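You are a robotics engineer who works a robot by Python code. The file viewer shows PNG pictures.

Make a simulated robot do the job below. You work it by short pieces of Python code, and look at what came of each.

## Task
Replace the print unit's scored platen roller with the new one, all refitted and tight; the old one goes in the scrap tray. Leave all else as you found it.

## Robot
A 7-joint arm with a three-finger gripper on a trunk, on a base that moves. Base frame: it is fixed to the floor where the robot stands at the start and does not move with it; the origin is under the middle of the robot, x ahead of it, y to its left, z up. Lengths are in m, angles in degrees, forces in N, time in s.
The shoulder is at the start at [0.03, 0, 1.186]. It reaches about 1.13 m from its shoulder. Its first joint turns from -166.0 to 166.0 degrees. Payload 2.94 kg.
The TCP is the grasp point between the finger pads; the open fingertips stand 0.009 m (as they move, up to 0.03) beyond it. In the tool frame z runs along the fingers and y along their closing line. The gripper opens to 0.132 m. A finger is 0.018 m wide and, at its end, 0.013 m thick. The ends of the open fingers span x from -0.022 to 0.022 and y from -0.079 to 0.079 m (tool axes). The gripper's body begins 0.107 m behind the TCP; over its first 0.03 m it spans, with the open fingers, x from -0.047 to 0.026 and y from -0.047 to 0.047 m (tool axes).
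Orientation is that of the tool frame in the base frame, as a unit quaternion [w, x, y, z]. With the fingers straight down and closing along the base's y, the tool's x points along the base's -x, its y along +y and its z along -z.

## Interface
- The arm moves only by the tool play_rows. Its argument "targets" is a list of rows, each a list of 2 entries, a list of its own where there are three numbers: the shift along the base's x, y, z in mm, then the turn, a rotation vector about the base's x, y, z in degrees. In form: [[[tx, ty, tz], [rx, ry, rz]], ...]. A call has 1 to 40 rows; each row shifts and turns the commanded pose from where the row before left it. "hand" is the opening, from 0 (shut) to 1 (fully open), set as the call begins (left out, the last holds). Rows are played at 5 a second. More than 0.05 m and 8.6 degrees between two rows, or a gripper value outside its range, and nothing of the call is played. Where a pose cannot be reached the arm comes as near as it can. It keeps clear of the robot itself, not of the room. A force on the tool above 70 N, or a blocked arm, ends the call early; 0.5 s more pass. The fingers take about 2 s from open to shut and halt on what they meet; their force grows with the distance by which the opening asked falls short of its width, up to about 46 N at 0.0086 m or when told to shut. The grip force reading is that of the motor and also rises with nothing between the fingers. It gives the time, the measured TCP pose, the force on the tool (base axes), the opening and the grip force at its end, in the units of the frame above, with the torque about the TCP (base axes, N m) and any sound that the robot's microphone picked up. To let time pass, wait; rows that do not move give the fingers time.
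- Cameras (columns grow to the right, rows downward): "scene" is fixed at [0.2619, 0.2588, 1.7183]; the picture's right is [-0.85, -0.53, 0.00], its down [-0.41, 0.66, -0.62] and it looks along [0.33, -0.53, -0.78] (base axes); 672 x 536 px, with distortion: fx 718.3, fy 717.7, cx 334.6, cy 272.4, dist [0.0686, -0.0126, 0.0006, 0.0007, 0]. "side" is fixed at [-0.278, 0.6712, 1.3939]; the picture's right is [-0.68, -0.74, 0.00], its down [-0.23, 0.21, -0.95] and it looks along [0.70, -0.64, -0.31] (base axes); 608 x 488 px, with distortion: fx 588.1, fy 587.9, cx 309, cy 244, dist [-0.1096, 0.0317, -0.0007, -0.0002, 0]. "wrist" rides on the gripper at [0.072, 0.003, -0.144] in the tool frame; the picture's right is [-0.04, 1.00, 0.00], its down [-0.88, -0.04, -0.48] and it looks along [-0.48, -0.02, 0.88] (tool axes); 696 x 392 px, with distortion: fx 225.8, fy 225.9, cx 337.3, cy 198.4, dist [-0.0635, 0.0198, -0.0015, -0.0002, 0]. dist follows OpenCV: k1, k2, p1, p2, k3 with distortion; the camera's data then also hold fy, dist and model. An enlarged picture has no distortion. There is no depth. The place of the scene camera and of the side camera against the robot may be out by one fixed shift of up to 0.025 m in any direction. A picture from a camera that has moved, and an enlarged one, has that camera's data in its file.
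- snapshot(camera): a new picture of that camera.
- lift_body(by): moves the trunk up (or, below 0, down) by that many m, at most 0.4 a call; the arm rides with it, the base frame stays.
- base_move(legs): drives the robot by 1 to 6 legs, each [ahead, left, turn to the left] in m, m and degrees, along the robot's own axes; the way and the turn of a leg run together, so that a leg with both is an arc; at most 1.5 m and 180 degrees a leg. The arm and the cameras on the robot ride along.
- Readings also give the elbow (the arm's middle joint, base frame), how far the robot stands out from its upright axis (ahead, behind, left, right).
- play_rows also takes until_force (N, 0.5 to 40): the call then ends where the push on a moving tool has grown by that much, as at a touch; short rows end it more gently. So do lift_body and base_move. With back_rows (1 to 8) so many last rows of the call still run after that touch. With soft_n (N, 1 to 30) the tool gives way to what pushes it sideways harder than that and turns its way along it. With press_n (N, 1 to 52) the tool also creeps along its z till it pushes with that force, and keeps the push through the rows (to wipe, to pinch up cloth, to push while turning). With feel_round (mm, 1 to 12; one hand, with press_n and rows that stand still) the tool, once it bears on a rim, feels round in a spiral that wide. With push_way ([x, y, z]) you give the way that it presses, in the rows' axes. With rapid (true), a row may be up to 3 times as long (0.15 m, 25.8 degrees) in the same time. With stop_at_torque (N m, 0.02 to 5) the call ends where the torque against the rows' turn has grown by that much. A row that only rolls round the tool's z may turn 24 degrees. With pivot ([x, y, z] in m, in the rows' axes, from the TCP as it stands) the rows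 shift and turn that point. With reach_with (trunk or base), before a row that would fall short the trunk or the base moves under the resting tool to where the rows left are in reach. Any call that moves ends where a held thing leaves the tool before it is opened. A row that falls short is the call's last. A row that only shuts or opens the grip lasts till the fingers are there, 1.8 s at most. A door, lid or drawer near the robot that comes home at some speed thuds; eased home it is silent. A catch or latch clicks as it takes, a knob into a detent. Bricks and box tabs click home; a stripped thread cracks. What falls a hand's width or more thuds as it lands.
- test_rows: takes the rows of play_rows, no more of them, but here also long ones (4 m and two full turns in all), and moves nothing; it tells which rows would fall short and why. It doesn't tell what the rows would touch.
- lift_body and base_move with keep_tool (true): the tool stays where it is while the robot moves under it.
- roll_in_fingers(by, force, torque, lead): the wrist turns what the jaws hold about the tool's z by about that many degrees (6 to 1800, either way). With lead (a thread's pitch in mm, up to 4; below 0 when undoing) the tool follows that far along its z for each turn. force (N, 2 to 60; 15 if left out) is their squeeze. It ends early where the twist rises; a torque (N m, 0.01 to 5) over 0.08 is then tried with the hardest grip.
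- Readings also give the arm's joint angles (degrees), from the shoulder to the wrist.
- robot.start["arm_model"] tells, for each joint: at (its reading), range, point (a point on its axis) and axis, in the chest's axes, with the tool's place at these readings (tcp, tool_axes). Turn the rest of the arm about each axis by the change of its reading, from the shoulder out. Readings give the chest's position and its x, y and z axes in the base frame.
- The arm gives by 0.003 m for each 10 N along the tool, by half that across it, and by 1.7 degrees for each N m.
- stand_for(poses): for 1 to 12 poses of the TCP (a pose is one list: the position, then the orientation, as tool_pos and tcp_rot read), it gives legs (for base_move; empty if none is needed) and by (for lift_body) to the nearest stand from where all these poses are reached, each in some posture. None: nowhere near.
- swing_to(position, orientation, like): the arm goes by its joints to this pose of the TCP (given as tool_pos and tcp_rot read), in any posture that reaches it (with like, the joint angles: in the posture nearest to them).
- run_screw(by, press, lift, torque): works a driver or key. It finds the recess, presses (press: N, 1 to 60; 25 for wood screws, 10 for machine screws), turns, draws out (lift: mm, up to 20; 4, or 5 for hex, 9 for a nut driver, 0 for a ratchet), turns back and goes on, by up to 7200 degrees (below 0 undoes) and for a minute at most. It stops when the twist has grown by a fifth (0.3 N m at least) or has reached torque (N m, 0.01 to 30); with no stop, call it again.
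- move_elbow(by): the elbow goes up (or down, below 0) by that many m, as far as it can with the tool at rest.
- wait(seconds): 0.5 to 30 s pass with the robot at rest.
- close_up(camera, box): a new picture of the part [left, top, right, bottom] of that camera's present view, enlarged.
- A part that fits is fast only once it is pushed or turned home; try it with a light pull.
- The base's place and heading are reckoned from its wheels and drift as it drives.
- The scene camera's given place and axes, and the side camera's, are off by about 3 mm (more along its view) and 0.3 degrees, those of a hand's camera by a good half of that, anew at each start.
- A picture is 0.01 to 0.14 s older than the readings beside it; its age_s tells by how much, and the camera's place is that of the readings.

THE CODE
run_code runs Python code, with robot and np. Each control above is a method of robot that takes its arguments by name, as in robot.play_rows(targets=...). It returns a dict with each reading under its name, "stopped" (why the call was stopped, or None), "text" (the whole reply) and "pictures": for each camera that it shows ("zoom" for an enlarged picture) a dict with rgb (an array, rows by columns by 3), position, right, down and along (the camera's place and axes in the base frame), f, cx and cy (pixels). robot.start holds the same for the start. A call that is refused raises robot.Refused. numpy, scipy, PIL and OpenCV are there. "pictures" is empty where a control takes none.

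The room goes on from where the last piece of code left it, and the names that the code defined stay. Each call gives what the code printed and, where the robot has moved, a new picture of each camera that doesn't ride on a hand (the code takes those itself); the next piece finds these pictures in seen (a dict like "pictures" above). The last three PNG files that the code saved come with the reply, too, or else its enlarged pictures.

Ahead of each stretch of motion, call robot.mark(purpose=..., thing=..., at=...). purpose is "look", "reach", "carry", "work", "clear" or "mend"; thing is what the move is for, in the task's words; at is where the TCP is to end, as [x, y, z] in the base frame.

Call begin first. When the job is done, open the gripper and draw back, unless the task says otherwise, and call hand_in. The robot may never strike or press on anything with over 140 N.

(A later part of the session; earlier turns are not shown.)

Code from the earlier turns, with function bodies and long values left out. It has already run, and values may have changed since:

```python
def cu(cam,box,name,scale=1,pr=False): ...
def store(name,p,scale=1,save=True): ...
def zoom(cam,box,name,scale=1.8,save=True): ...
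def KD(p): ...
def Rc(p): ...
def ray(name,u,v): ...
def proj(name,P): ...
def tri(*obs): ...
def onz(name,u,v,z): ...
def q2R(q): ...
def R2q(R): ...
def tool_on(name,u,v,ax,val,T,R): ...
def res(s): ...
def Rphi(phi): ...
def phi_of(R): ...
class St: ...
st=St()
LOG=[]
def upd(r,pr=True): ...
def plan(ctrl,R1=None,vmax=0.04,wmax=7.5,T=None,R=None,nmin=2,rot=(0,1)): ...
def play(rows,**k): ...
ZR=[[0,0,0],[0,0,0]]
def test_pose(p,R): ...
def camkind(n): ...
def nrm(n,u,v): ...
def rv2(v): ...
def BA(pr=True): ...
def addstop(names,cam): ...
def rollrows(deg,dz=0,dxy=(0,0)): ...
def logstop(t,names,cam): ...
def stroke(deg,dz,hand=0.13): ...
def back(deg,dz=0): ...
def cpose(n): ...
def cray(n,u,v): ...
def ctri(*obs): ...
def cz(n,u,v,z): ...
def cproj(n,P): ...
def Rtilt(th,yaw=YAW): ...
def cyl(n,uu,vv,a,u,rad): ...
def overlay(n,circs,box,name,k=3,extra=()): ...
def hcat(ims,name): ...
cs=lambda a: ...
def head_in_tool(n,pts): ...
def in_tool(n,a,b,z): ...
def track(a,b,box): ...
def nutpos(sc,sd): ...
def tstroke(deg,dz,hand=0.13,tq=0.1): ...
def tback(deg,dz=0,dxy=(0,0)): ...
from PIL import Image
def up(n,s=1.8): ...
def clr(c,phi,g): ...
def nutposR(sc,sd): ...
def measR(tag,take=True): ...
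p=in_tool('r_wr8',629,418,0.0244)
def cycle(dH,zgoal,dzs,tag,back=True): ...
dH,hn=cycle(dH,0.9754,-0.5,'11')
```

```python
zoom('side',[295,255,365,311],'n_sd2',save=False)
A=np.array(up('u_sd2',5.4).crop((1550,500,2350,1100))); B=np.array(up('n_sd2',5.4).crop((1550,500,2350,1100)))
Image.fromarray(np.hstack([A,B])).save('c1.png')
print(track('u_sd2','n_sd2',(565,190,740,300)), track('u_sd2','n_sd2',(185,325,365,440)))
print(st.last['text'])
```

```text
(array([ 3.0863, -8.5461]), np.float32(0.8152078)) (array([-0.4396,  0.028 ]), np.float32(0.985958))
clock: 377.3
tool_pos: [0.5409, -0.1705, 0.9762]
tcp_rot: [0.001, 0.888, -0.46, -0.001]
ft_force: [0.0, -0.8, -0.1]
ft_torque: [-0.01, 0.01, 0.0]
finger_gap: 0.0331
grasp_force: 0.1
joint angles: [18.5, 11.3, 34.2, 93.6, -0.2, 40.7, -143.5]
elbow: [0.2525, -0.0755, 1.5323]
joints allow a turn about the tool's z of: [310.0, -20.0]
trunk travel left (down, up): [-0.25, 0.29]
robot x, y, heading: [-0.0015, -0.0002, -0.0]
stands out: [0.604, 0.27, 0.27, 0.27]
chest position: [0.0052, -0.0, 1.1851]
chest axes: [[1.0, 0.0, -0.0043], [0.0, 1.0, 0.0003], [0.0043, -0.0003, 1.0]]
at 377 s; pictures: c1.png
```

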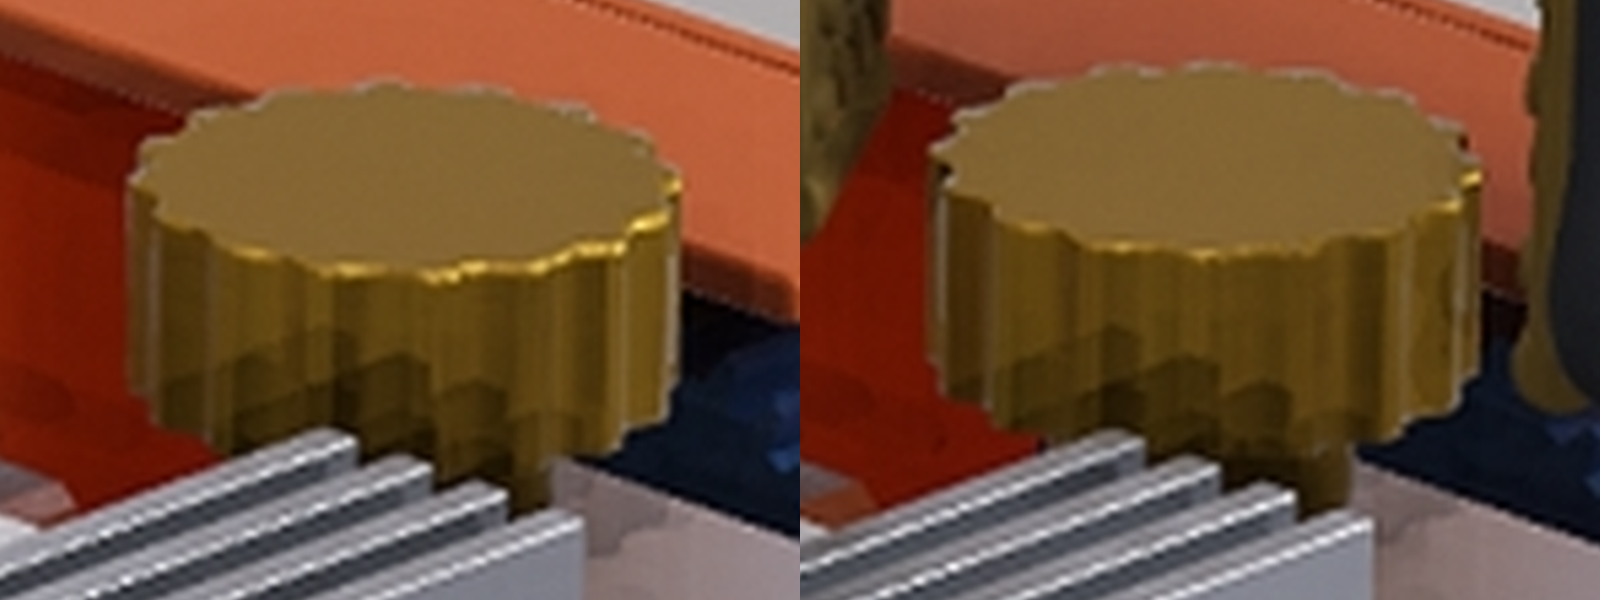

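```python
d=[float(-0.2-dH[0]),float(-0.4-dH[1]),float((0.9750-0.9750)*1000-dH[2])]
r=play([[d,[0,0,0]],ZR],hand=0.13)
assert 0.021<r['finger_gap']<0.026
r=play(rollrows(-295,-0.4,(0,0.5)),stop_at_torque=0.12)
zoom('side',[305,245,355,285],'r_sd12')
zoom('wrist',[280,140,396,206],'r_wr12')
```

```text
t=378.4 T=[ 0.5427 -0.1715  0.9755] phi=-144.77 zax=[-0.0009  0.0027 -1.    ] F=[ 0.6  0.5 -1.3] M=[-0.07  0.1   0.  ] gap=0.0239 gf=23.6 stop=None j7=-143.8
t=381.7 T=[ 0.5413 -0.1697  0.9745] phi=-80.02 zax=[-0.0018 -0.0022 -1.    ] F=[-2.1 -1.   0. ] M=[-0.07 -0.01 -0.03] gap=0.0239 gf=25.8 stop=None j7=151.6
at 382 s; pictures: scene, side, r_sd12.png, r_wr12.png
```

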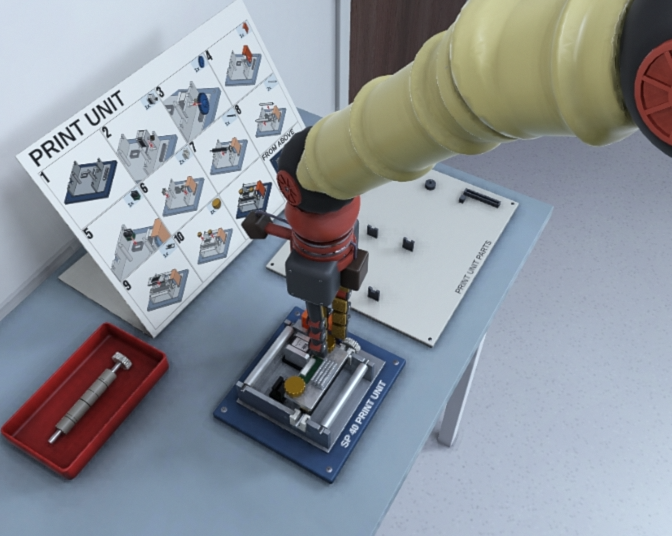

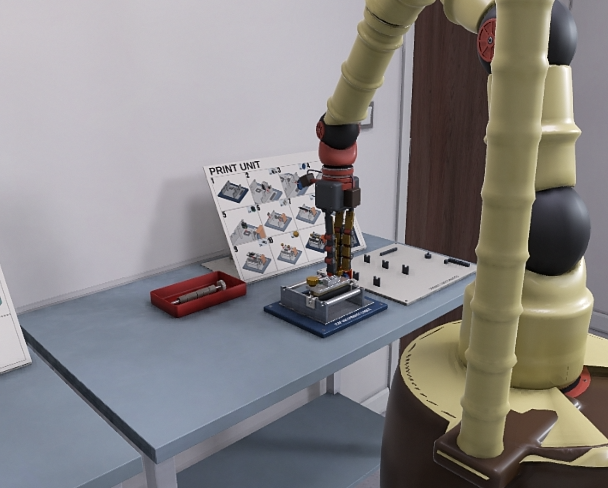

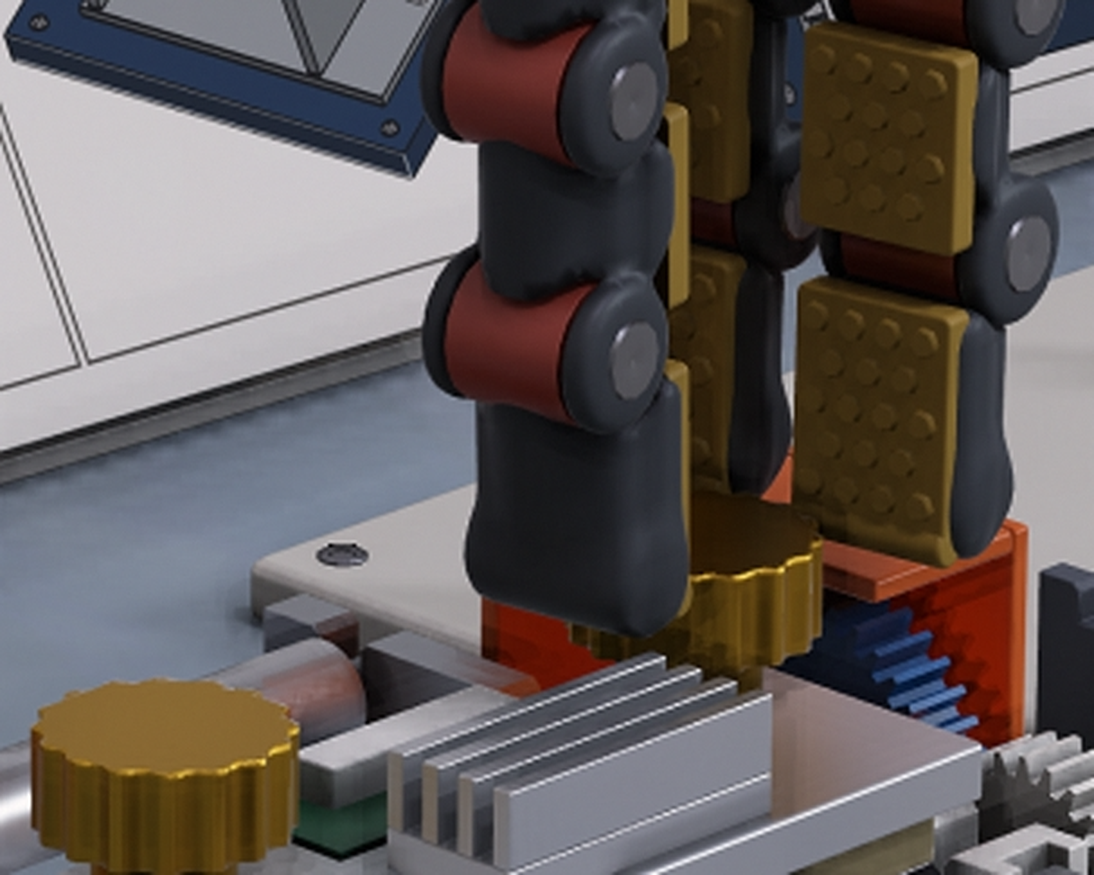

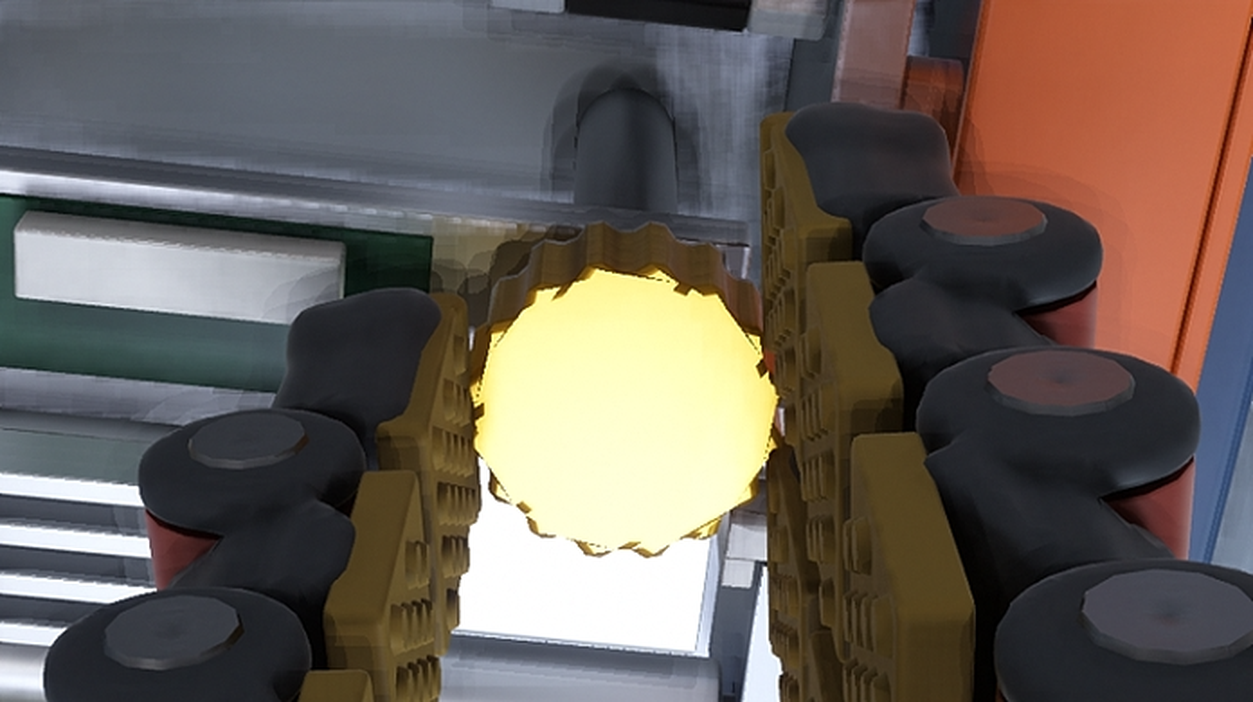

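```python
rows=[[[0,0,0.8],[0,0,0]],ZR,[[0,0,0],[0,0,12]]]+[[[0,0,0],[0,0,23.5]]]*3+[[[0,0,-1.2],[0,0,21]],[[0,0,-1.6],[0,0,21]],[[0,0,-1.2],[0,0,10.5]]]
r=play(rows,hand=0.25,stop_at_torque=0.3); assert r['stopped'] is None
zoom('side',[305,245,355,285],'r_sd13')
zoom('wrist',[280,140,396,206],'r_wr13')
```

```text
t=384.5 T=[ 0.5411 -0.1676  0.9711] phi=55.20 zax=[-0.0057  0.0018 -1.    ] F=[-0.7 -0.6 -0.3] M=[-0.01 -0.01 -0.01] gap=0.0329 gf=0.2 stop=None j7=16.2
at 385 s; pictures: scene, side, r_sd13.png, r_wr13.png
```

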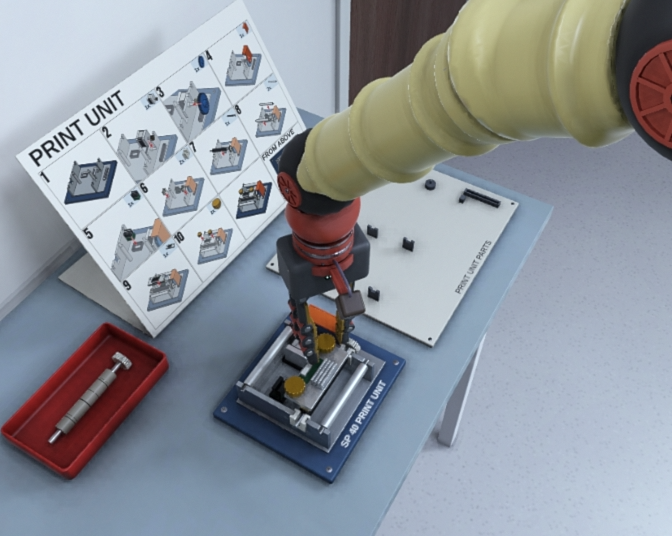

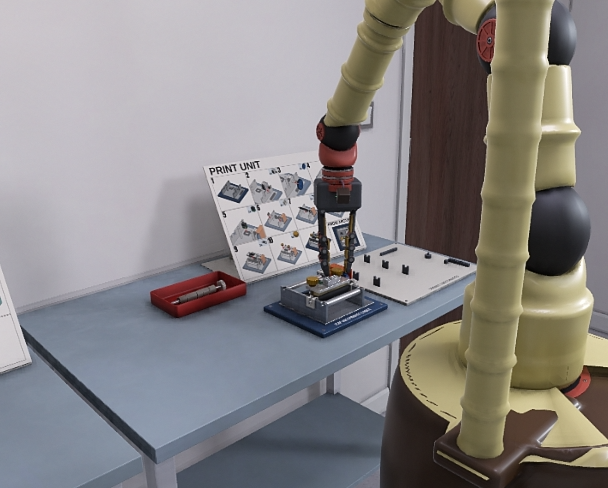

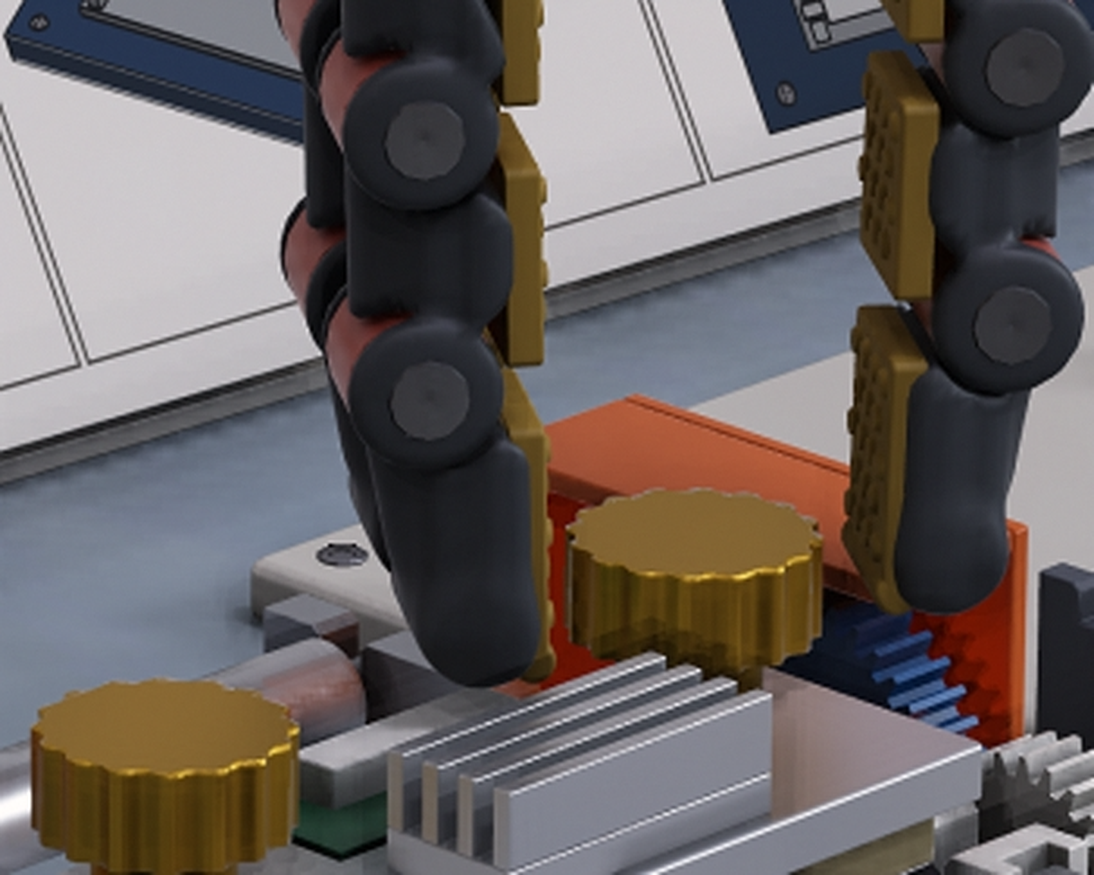

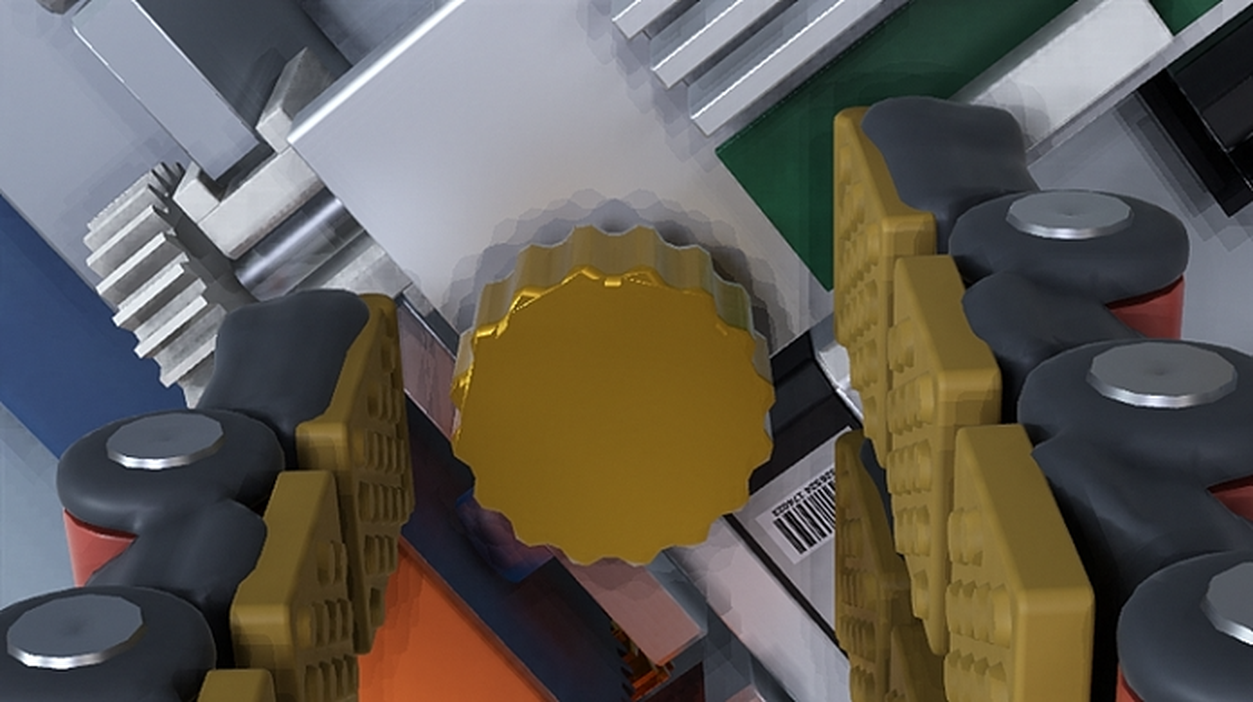

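```python
r=play([[[-0.5,-0.7,0],[0,0,0]],ZR],hand=0.1)
if r['grasp_force']<25: r=play([ZR],hand=0.1)
assert 0.021<r['finger_gap']<0.026
r=play([[[0,0,0],[0,0,-6]],[[0,0,-0.05],[0,0,-14]],[[0,0,-0.05],[0,0,-14]],[[0,0,0],[0,0,-6]]],stop_at_torque=0.45)
done=40
while r['stopped'] is None and r['ft_torque'][2]<0.32 and done<70:
    s=min(70-done, 20 if r['ft_torque'][2]<0.08 else 10)
    r=play([[[0,0,0],[0,0,-s/2]]]*2); done+=s
print(done, r['text'])
zoom('side',[305,245,355,285],'r_sd14')
zoom('wrist',[280,140,396,206],'r_wr14')
```

```text
t=385.9 T=[ 0.5407 -0.1693  0.9715] phi=55.09 zax=[-0.0057  0.0018 -1.    ] F=[-0.3 -1.6 -0.6] M=[ 0.   -0.03 -0.01] gap=0.0234 gf=39.1 stop=None j7=16.4
t=387.1 T=[ 0.5406 -0.1693  0.9714] phi=15.11 zax=[-0.0048  0.0036 -1.    ] F=[-2.5  0.9  0.1] M=[ 0.01 -0.04  0.05] gap=0.0234 gf=39.2 stop=None j7=56.1
t=387.9 T=[ 0.5405 -0.1691  0.9713] phi=-4.94 zax=[-0.0027  0.0029 -1.    ] F=[-2.9 -1.3  0.4] M=[-0.02 -0.04  0.2 ] gap=0.0234 gf=39.3 stop=None j7=76.4
t=388.5 T=[ 0.5406 -0.169   0.9713] phi=-14.22 zax=[-0.0053  0.0035 -1.    ] F=[-2.7 -0.4 -0.1] M=[-0.02  0.01  0.28] gap=0.0234 gf=39.1 stop=None j7=85.6
70 clock: 388.5
tool_pos: [0.5406, -0.169, 0.9713]
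tcp_rot: [-0.003, 0.789, 0.614, -0.001]
ft_force: [-2.7, -0.4, -0.1]
ft_torque: [-0.02, 0.01, 0.28]
finger_gap: 0.0234
grasp_force: 39.1
joint angles: [18.5, 11.7, 34.3, 93.5, 0.2, 40.5, 85.6]
elbow: [0.2533, -0.0751, 1.5302]
joints allow a turn about the tool's z of: [80.0, -250.0]
trunk travel left (down, up): [-0.25, 0.29]
robot x, y, heading: [-0.0015, -0.0002, -0.0]
stands out: [0.605, 0.27, 0.27, 0.27]
chest position: [0.0049, -0.0003, 1.1851]
chest axes: [[1.0, 0.0, -0.0041], [0.0, 1.0, 0.0006], [0.0041, -0.0006, 1.0]]
at 389 s; pictures: scene, side, r_sd14.png, r_wr14.png
```

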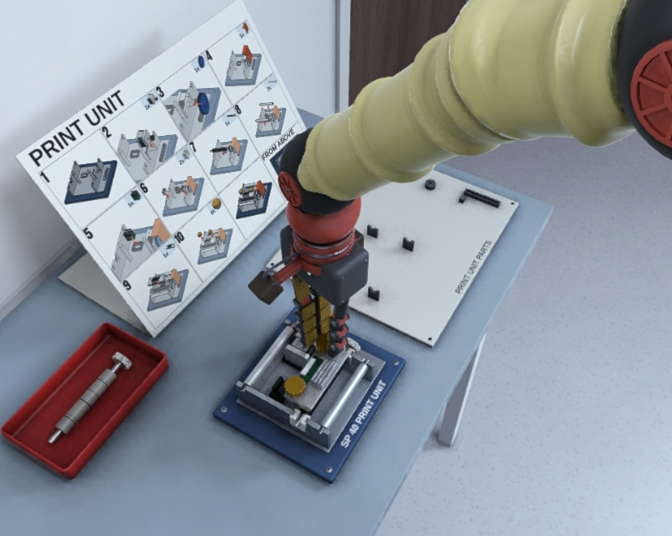

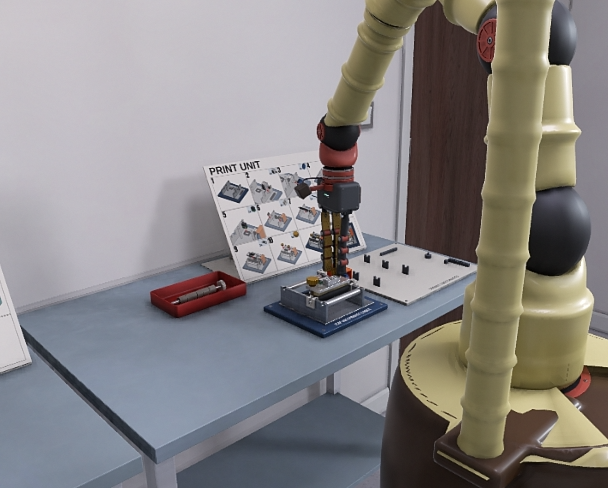

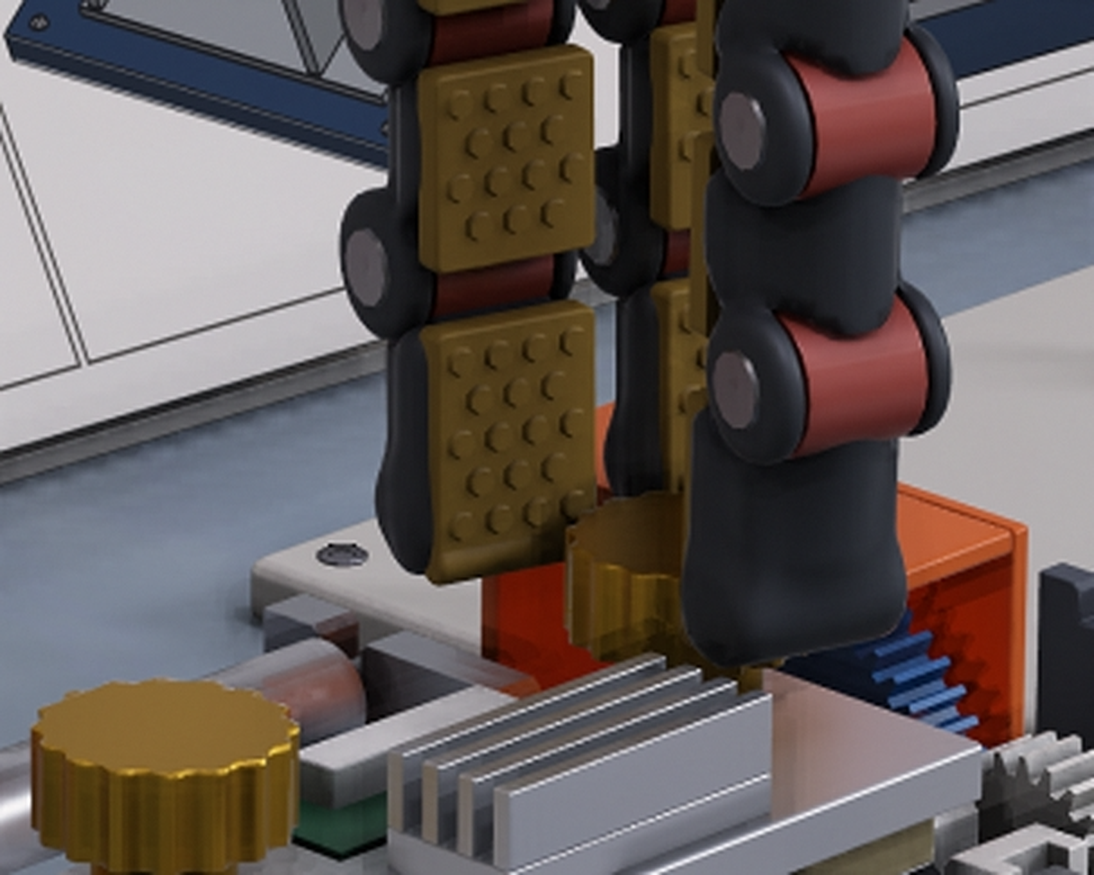

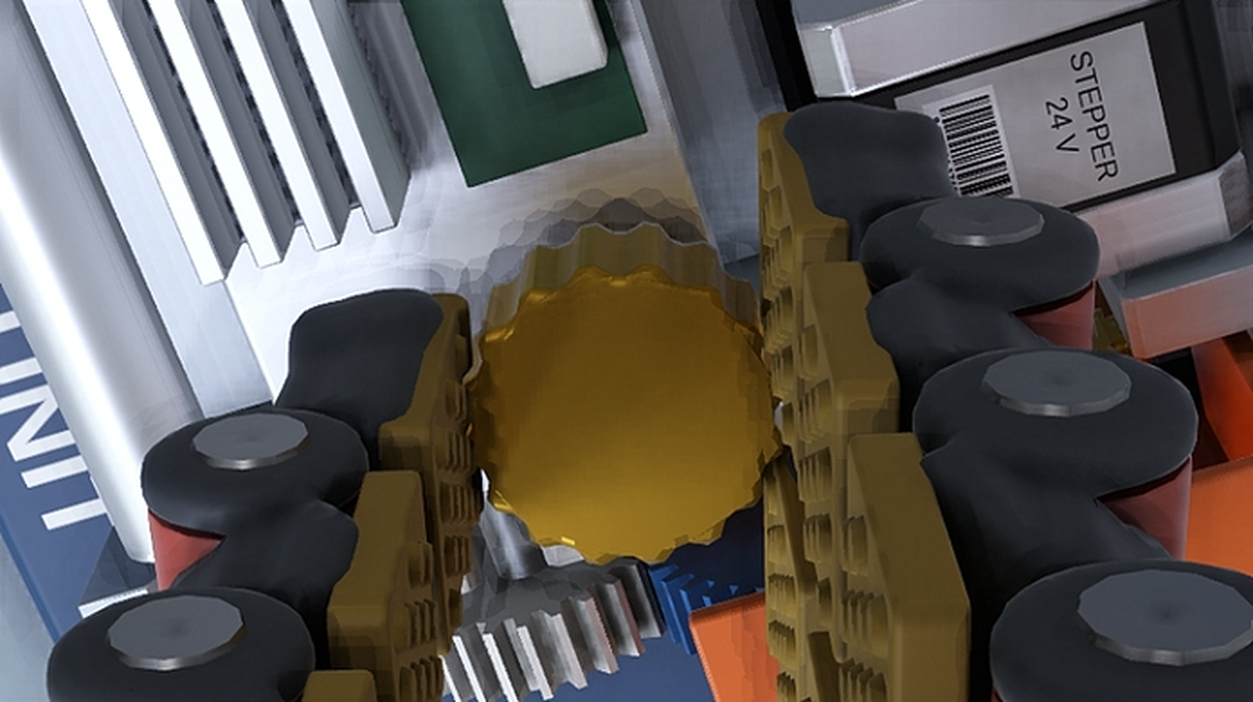

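```python
r=play([[[0,0,0],[0,0,-3]]]*2)
print(r['text'])
zoom('wrist',[280,140,396,206],'r_wr15')
```

```text
t=389.4 T=[ 0.5405 -0.1688  0.9713] phi=-20.52 zax=[-0.0039  0.0021 -1.    ] F=[-3.7 -0.3  0.7] M=[-0.04  0.    0.36] gap=0.0234 gf=40.0 stop=None j7=91.8
clock: 389.4
tool_pos: [0.5405, -0.1688, 0.9713]
tcp_rot: [-0.002, 0.822, 0.57, -0.001]
ft_force: [-3.7, -0.3, 0.7]
ft_torque: [-0.04, 0.0, 0.36]
finger_gap: 0.0234
grasp_force: 40.0
joint angles: [18.5, 11.7, 34.4, 93.6, 0.2, 40.3, 91.8]
elbow: [0.2532, -0.0779, 1.5291]
joints allow a turn about the tool's z of: [80.0, -260.0]
trunk travel left (down, up): [-0.25, 0.29]
robot x, y, heading: [-0.0015, -0.0002, -0.0]
stands out: [0.604, 0.27, 0.27, 0.27]
chest position: [0.0047, -0.0001, 1.1851]
chest axes: [[1.0, 0.0001, -0.0039], [0.0, 1.0, 0.0004], [0.0039, -0.0004, 1.0]]
at 389 s; pictures: scene, side, r_wr15.png
```

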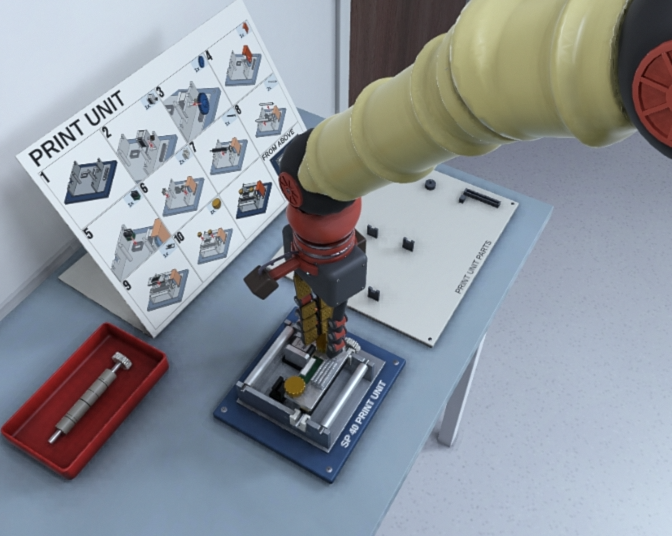

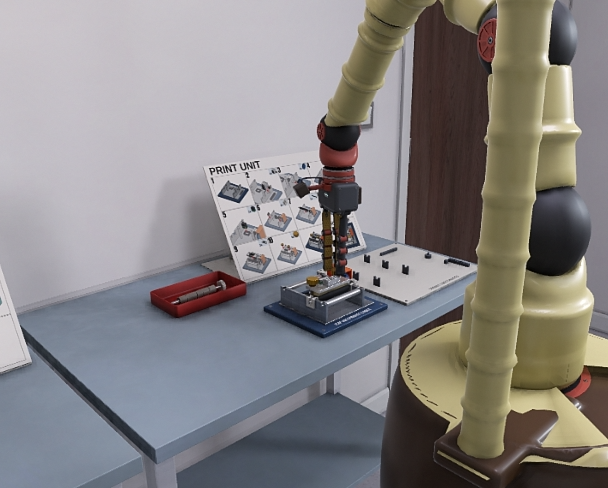

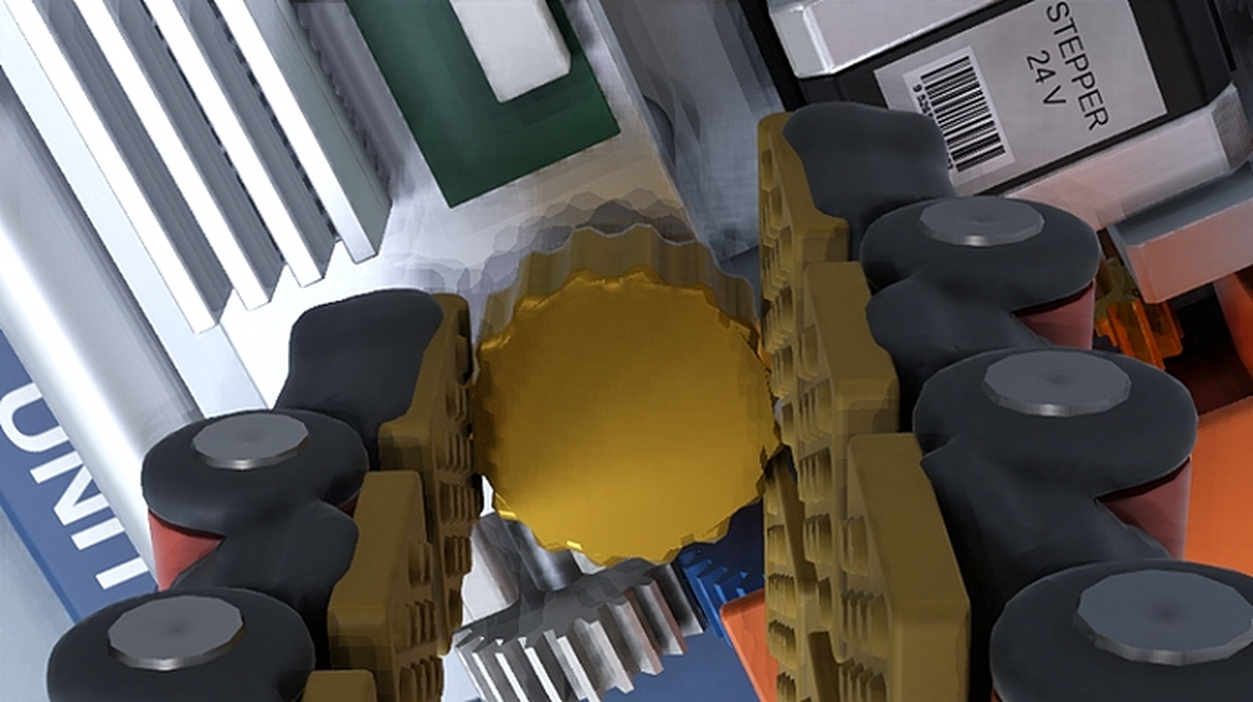

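```python
end=np.array([0.50,-0.22,1.13])
robot.mark(purpose="clear", thing="right thumb nut", at=[float(x) for x in end])
r=play([ZR,[[0,0,4],[0,0,0]],[[0,0,10],[0,0,0]]],hand=0.225)
assert r['stopped'] is None and abs(r['ft_force'][2])<3
rows=plan([[st.T[0],st.T[1],1.07],end],None,vmax=0.035)
r=play(rows,hand=0.7)
zoom('side',[295,255,365,311],'f_sd')
zoom('scene',[262,300,374,425],'f_sc')
store('f_wr',robot.snapshot(camera='wrist')['pictures']['wrist'],1.8)
```

```text
t=391.0 T=[ 0.5419 -0.1704  0.9857] phi=-21.03 zax=[-0.0034  0.0049 -1.    ] F=[ 0.1  0.1 -0.8] M=[0. 0. 0.] gap=0.0301 gf=0.0 stop=None j7=92.4
t=393.1 T=[ 0.5006 -0.2191  1.1311] phi=-20.94 zax=[ 0.0005  0.0028 -1.    ] F=[-0.1  0.5  0.6] M=[ 0.02  0.01 -0.01] gap=0.0924 gf=0.0 stop=None j7=85.7
at 393 s; pictures: scene, side, f_sd.png, f_sc.png, f_wr.png
```

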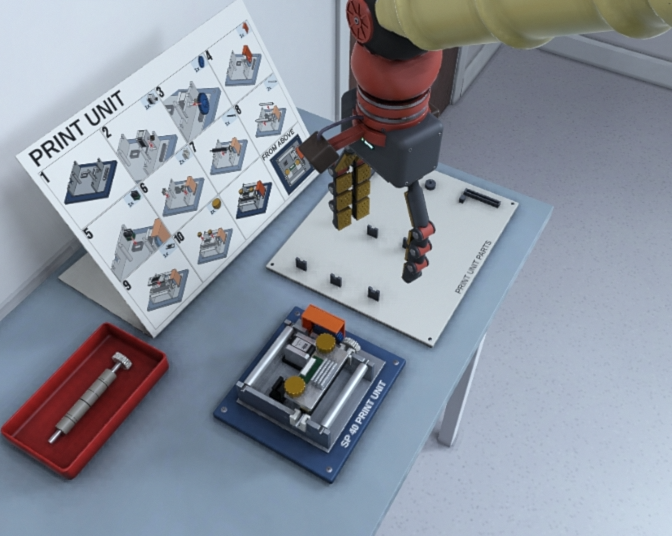

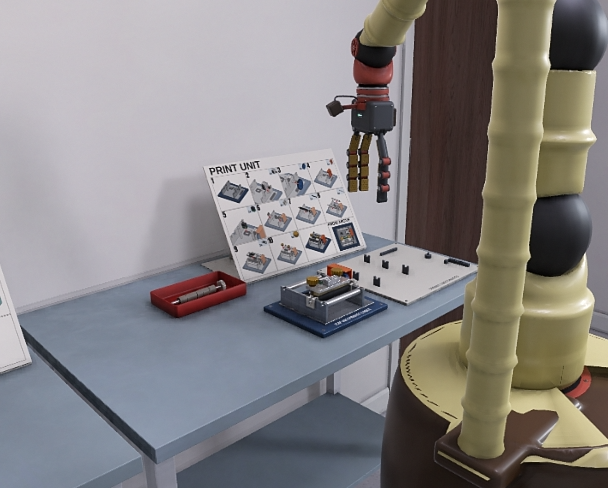

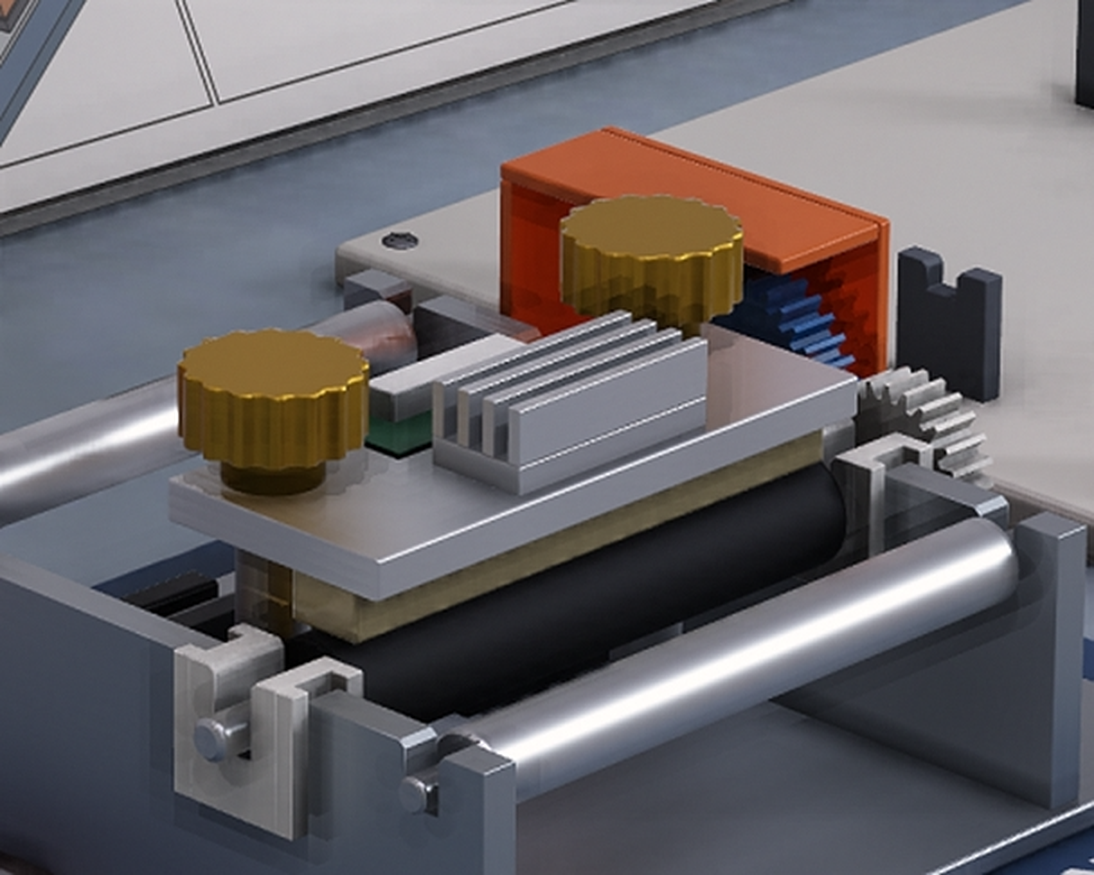

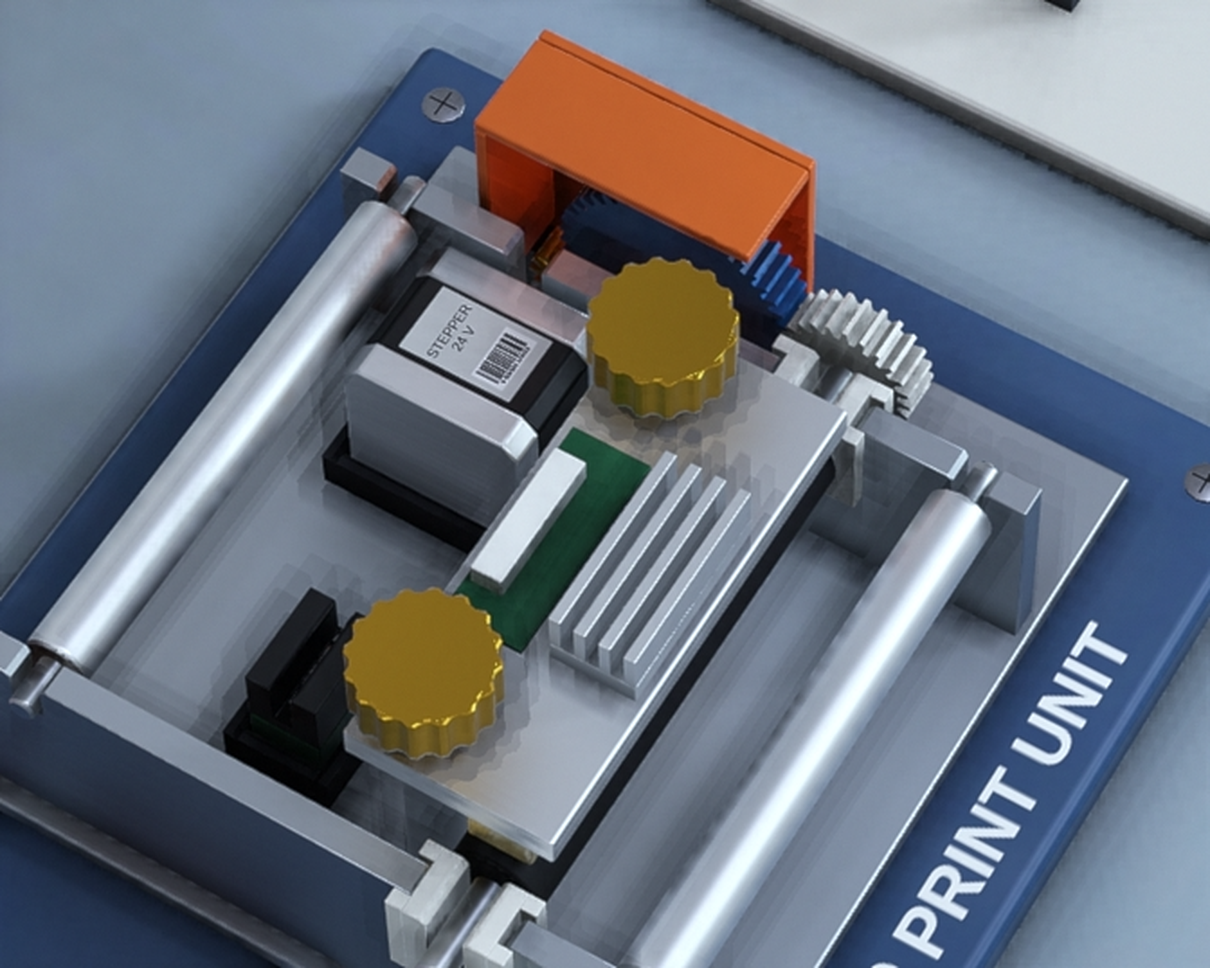

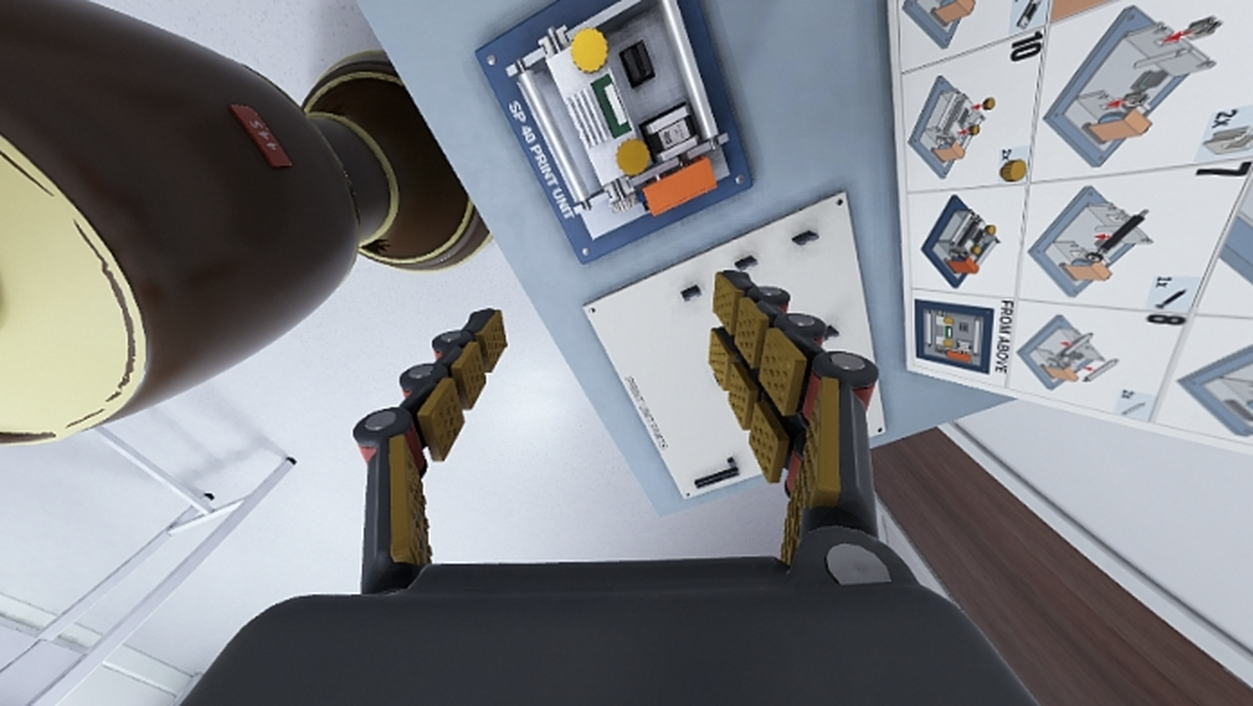

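```python
for nm,box in (('right nut',(565,190,740,300)),('left nut',(185,325,365,440)),('head front corner',(330,530,440,610)),('head right corner',(790,365,865,430)),('platen end',(192,712,252,765))):
    o,q=track('u_sd2','f_sd',box); print(nm,np.round(o/7.3,2),'mm',round(float(q),2))
print({k for l in LOG for k in l})
for l in LOG:
    t=l.get('text','').lower()
    if any(w in t for w in ('sound','crack','thud','click','heard')): print(l['clock'],[x for x in t.split('\n') if any(w in x for w in ('sound','crack','thud','click','heard'))])
print('max force',max(np.linalg.norm(l['ft_force']) for l in LOG))
zoom('scene',[0,315,190,485],'f_tray',scale=1.4)
a=robot.start['pictures']['scene']['rgb']; b=robot.snapshot(camera='scene')['pictures']['scene']['rgb']
Image.fromarray(np.hstack([a,b])).save('c1.png')
a=robot.start['pictures']['side']['rgb']; b=robot.snapshot(camera='side')['pictures']['side']['rgb']
Image.fromarray(np.hstack([a,b])).save('c2.png')
```

```text
right nut [-0.01 -0.06] mm 0.93
left nut [-0.05  0.01] mm 0.96
head front corner [-0.05  0.08] mm 1.0
head right corner [0.04 0.27] mm 0.99
platen end [-0.56  0.03] mm 0.97
{'joint angles', 'chest position', 'mean force', 'strokes', 'robot x, y, heading', 'finger_gap', 'stopped in row 12', 'ft_torque', 'grasp_force', 'chest axes', 'stopped in row 4', 'text', 'clock', 'fingers rolled', "joints allow a turn about the tool's z of", 'ft_force', 'stopped in row 10', 'stopped in row 6', 'elbow', 'stands out', 'tool_pos', 'stopped in row 5', 'stopped in row 15', 'stopped', 'tcp_rot', 'trunk travel left (down, up)', 'stopped in row 7'}
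max force 8.026207074328447
at 393 s; pictures: f_tray.png, c1.png, c2.png
```

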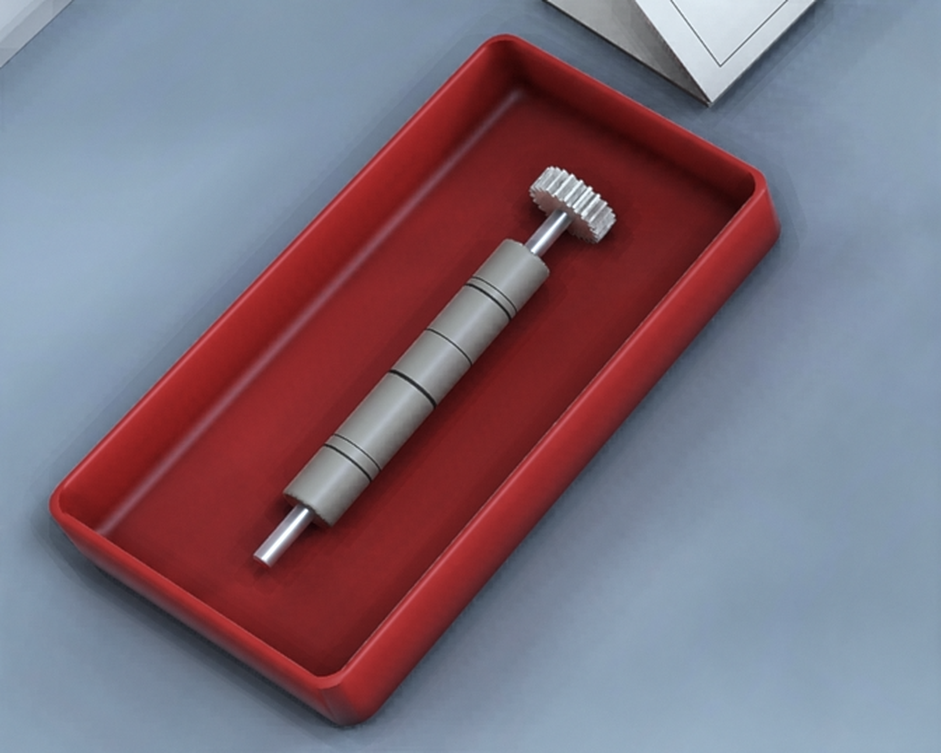

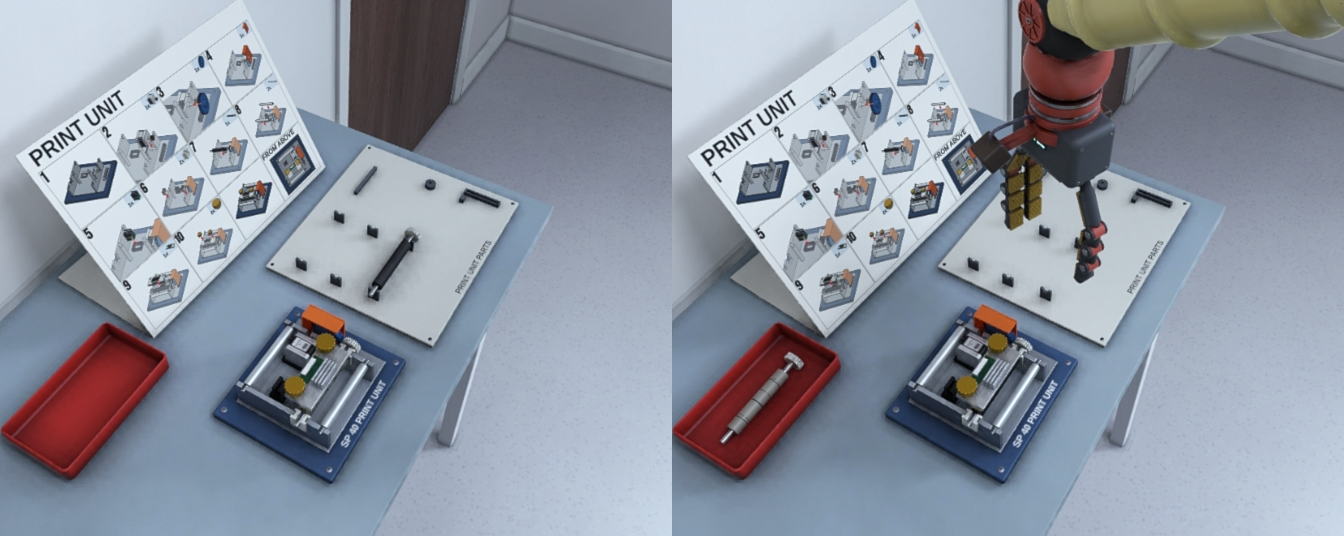

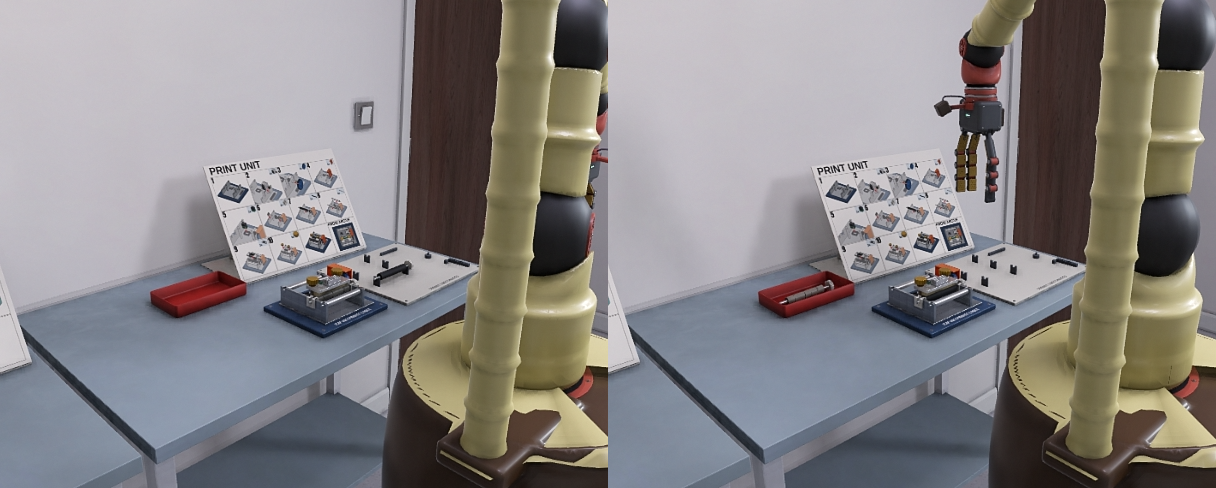

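Request:
hand_in()

```text
Handed in.
```

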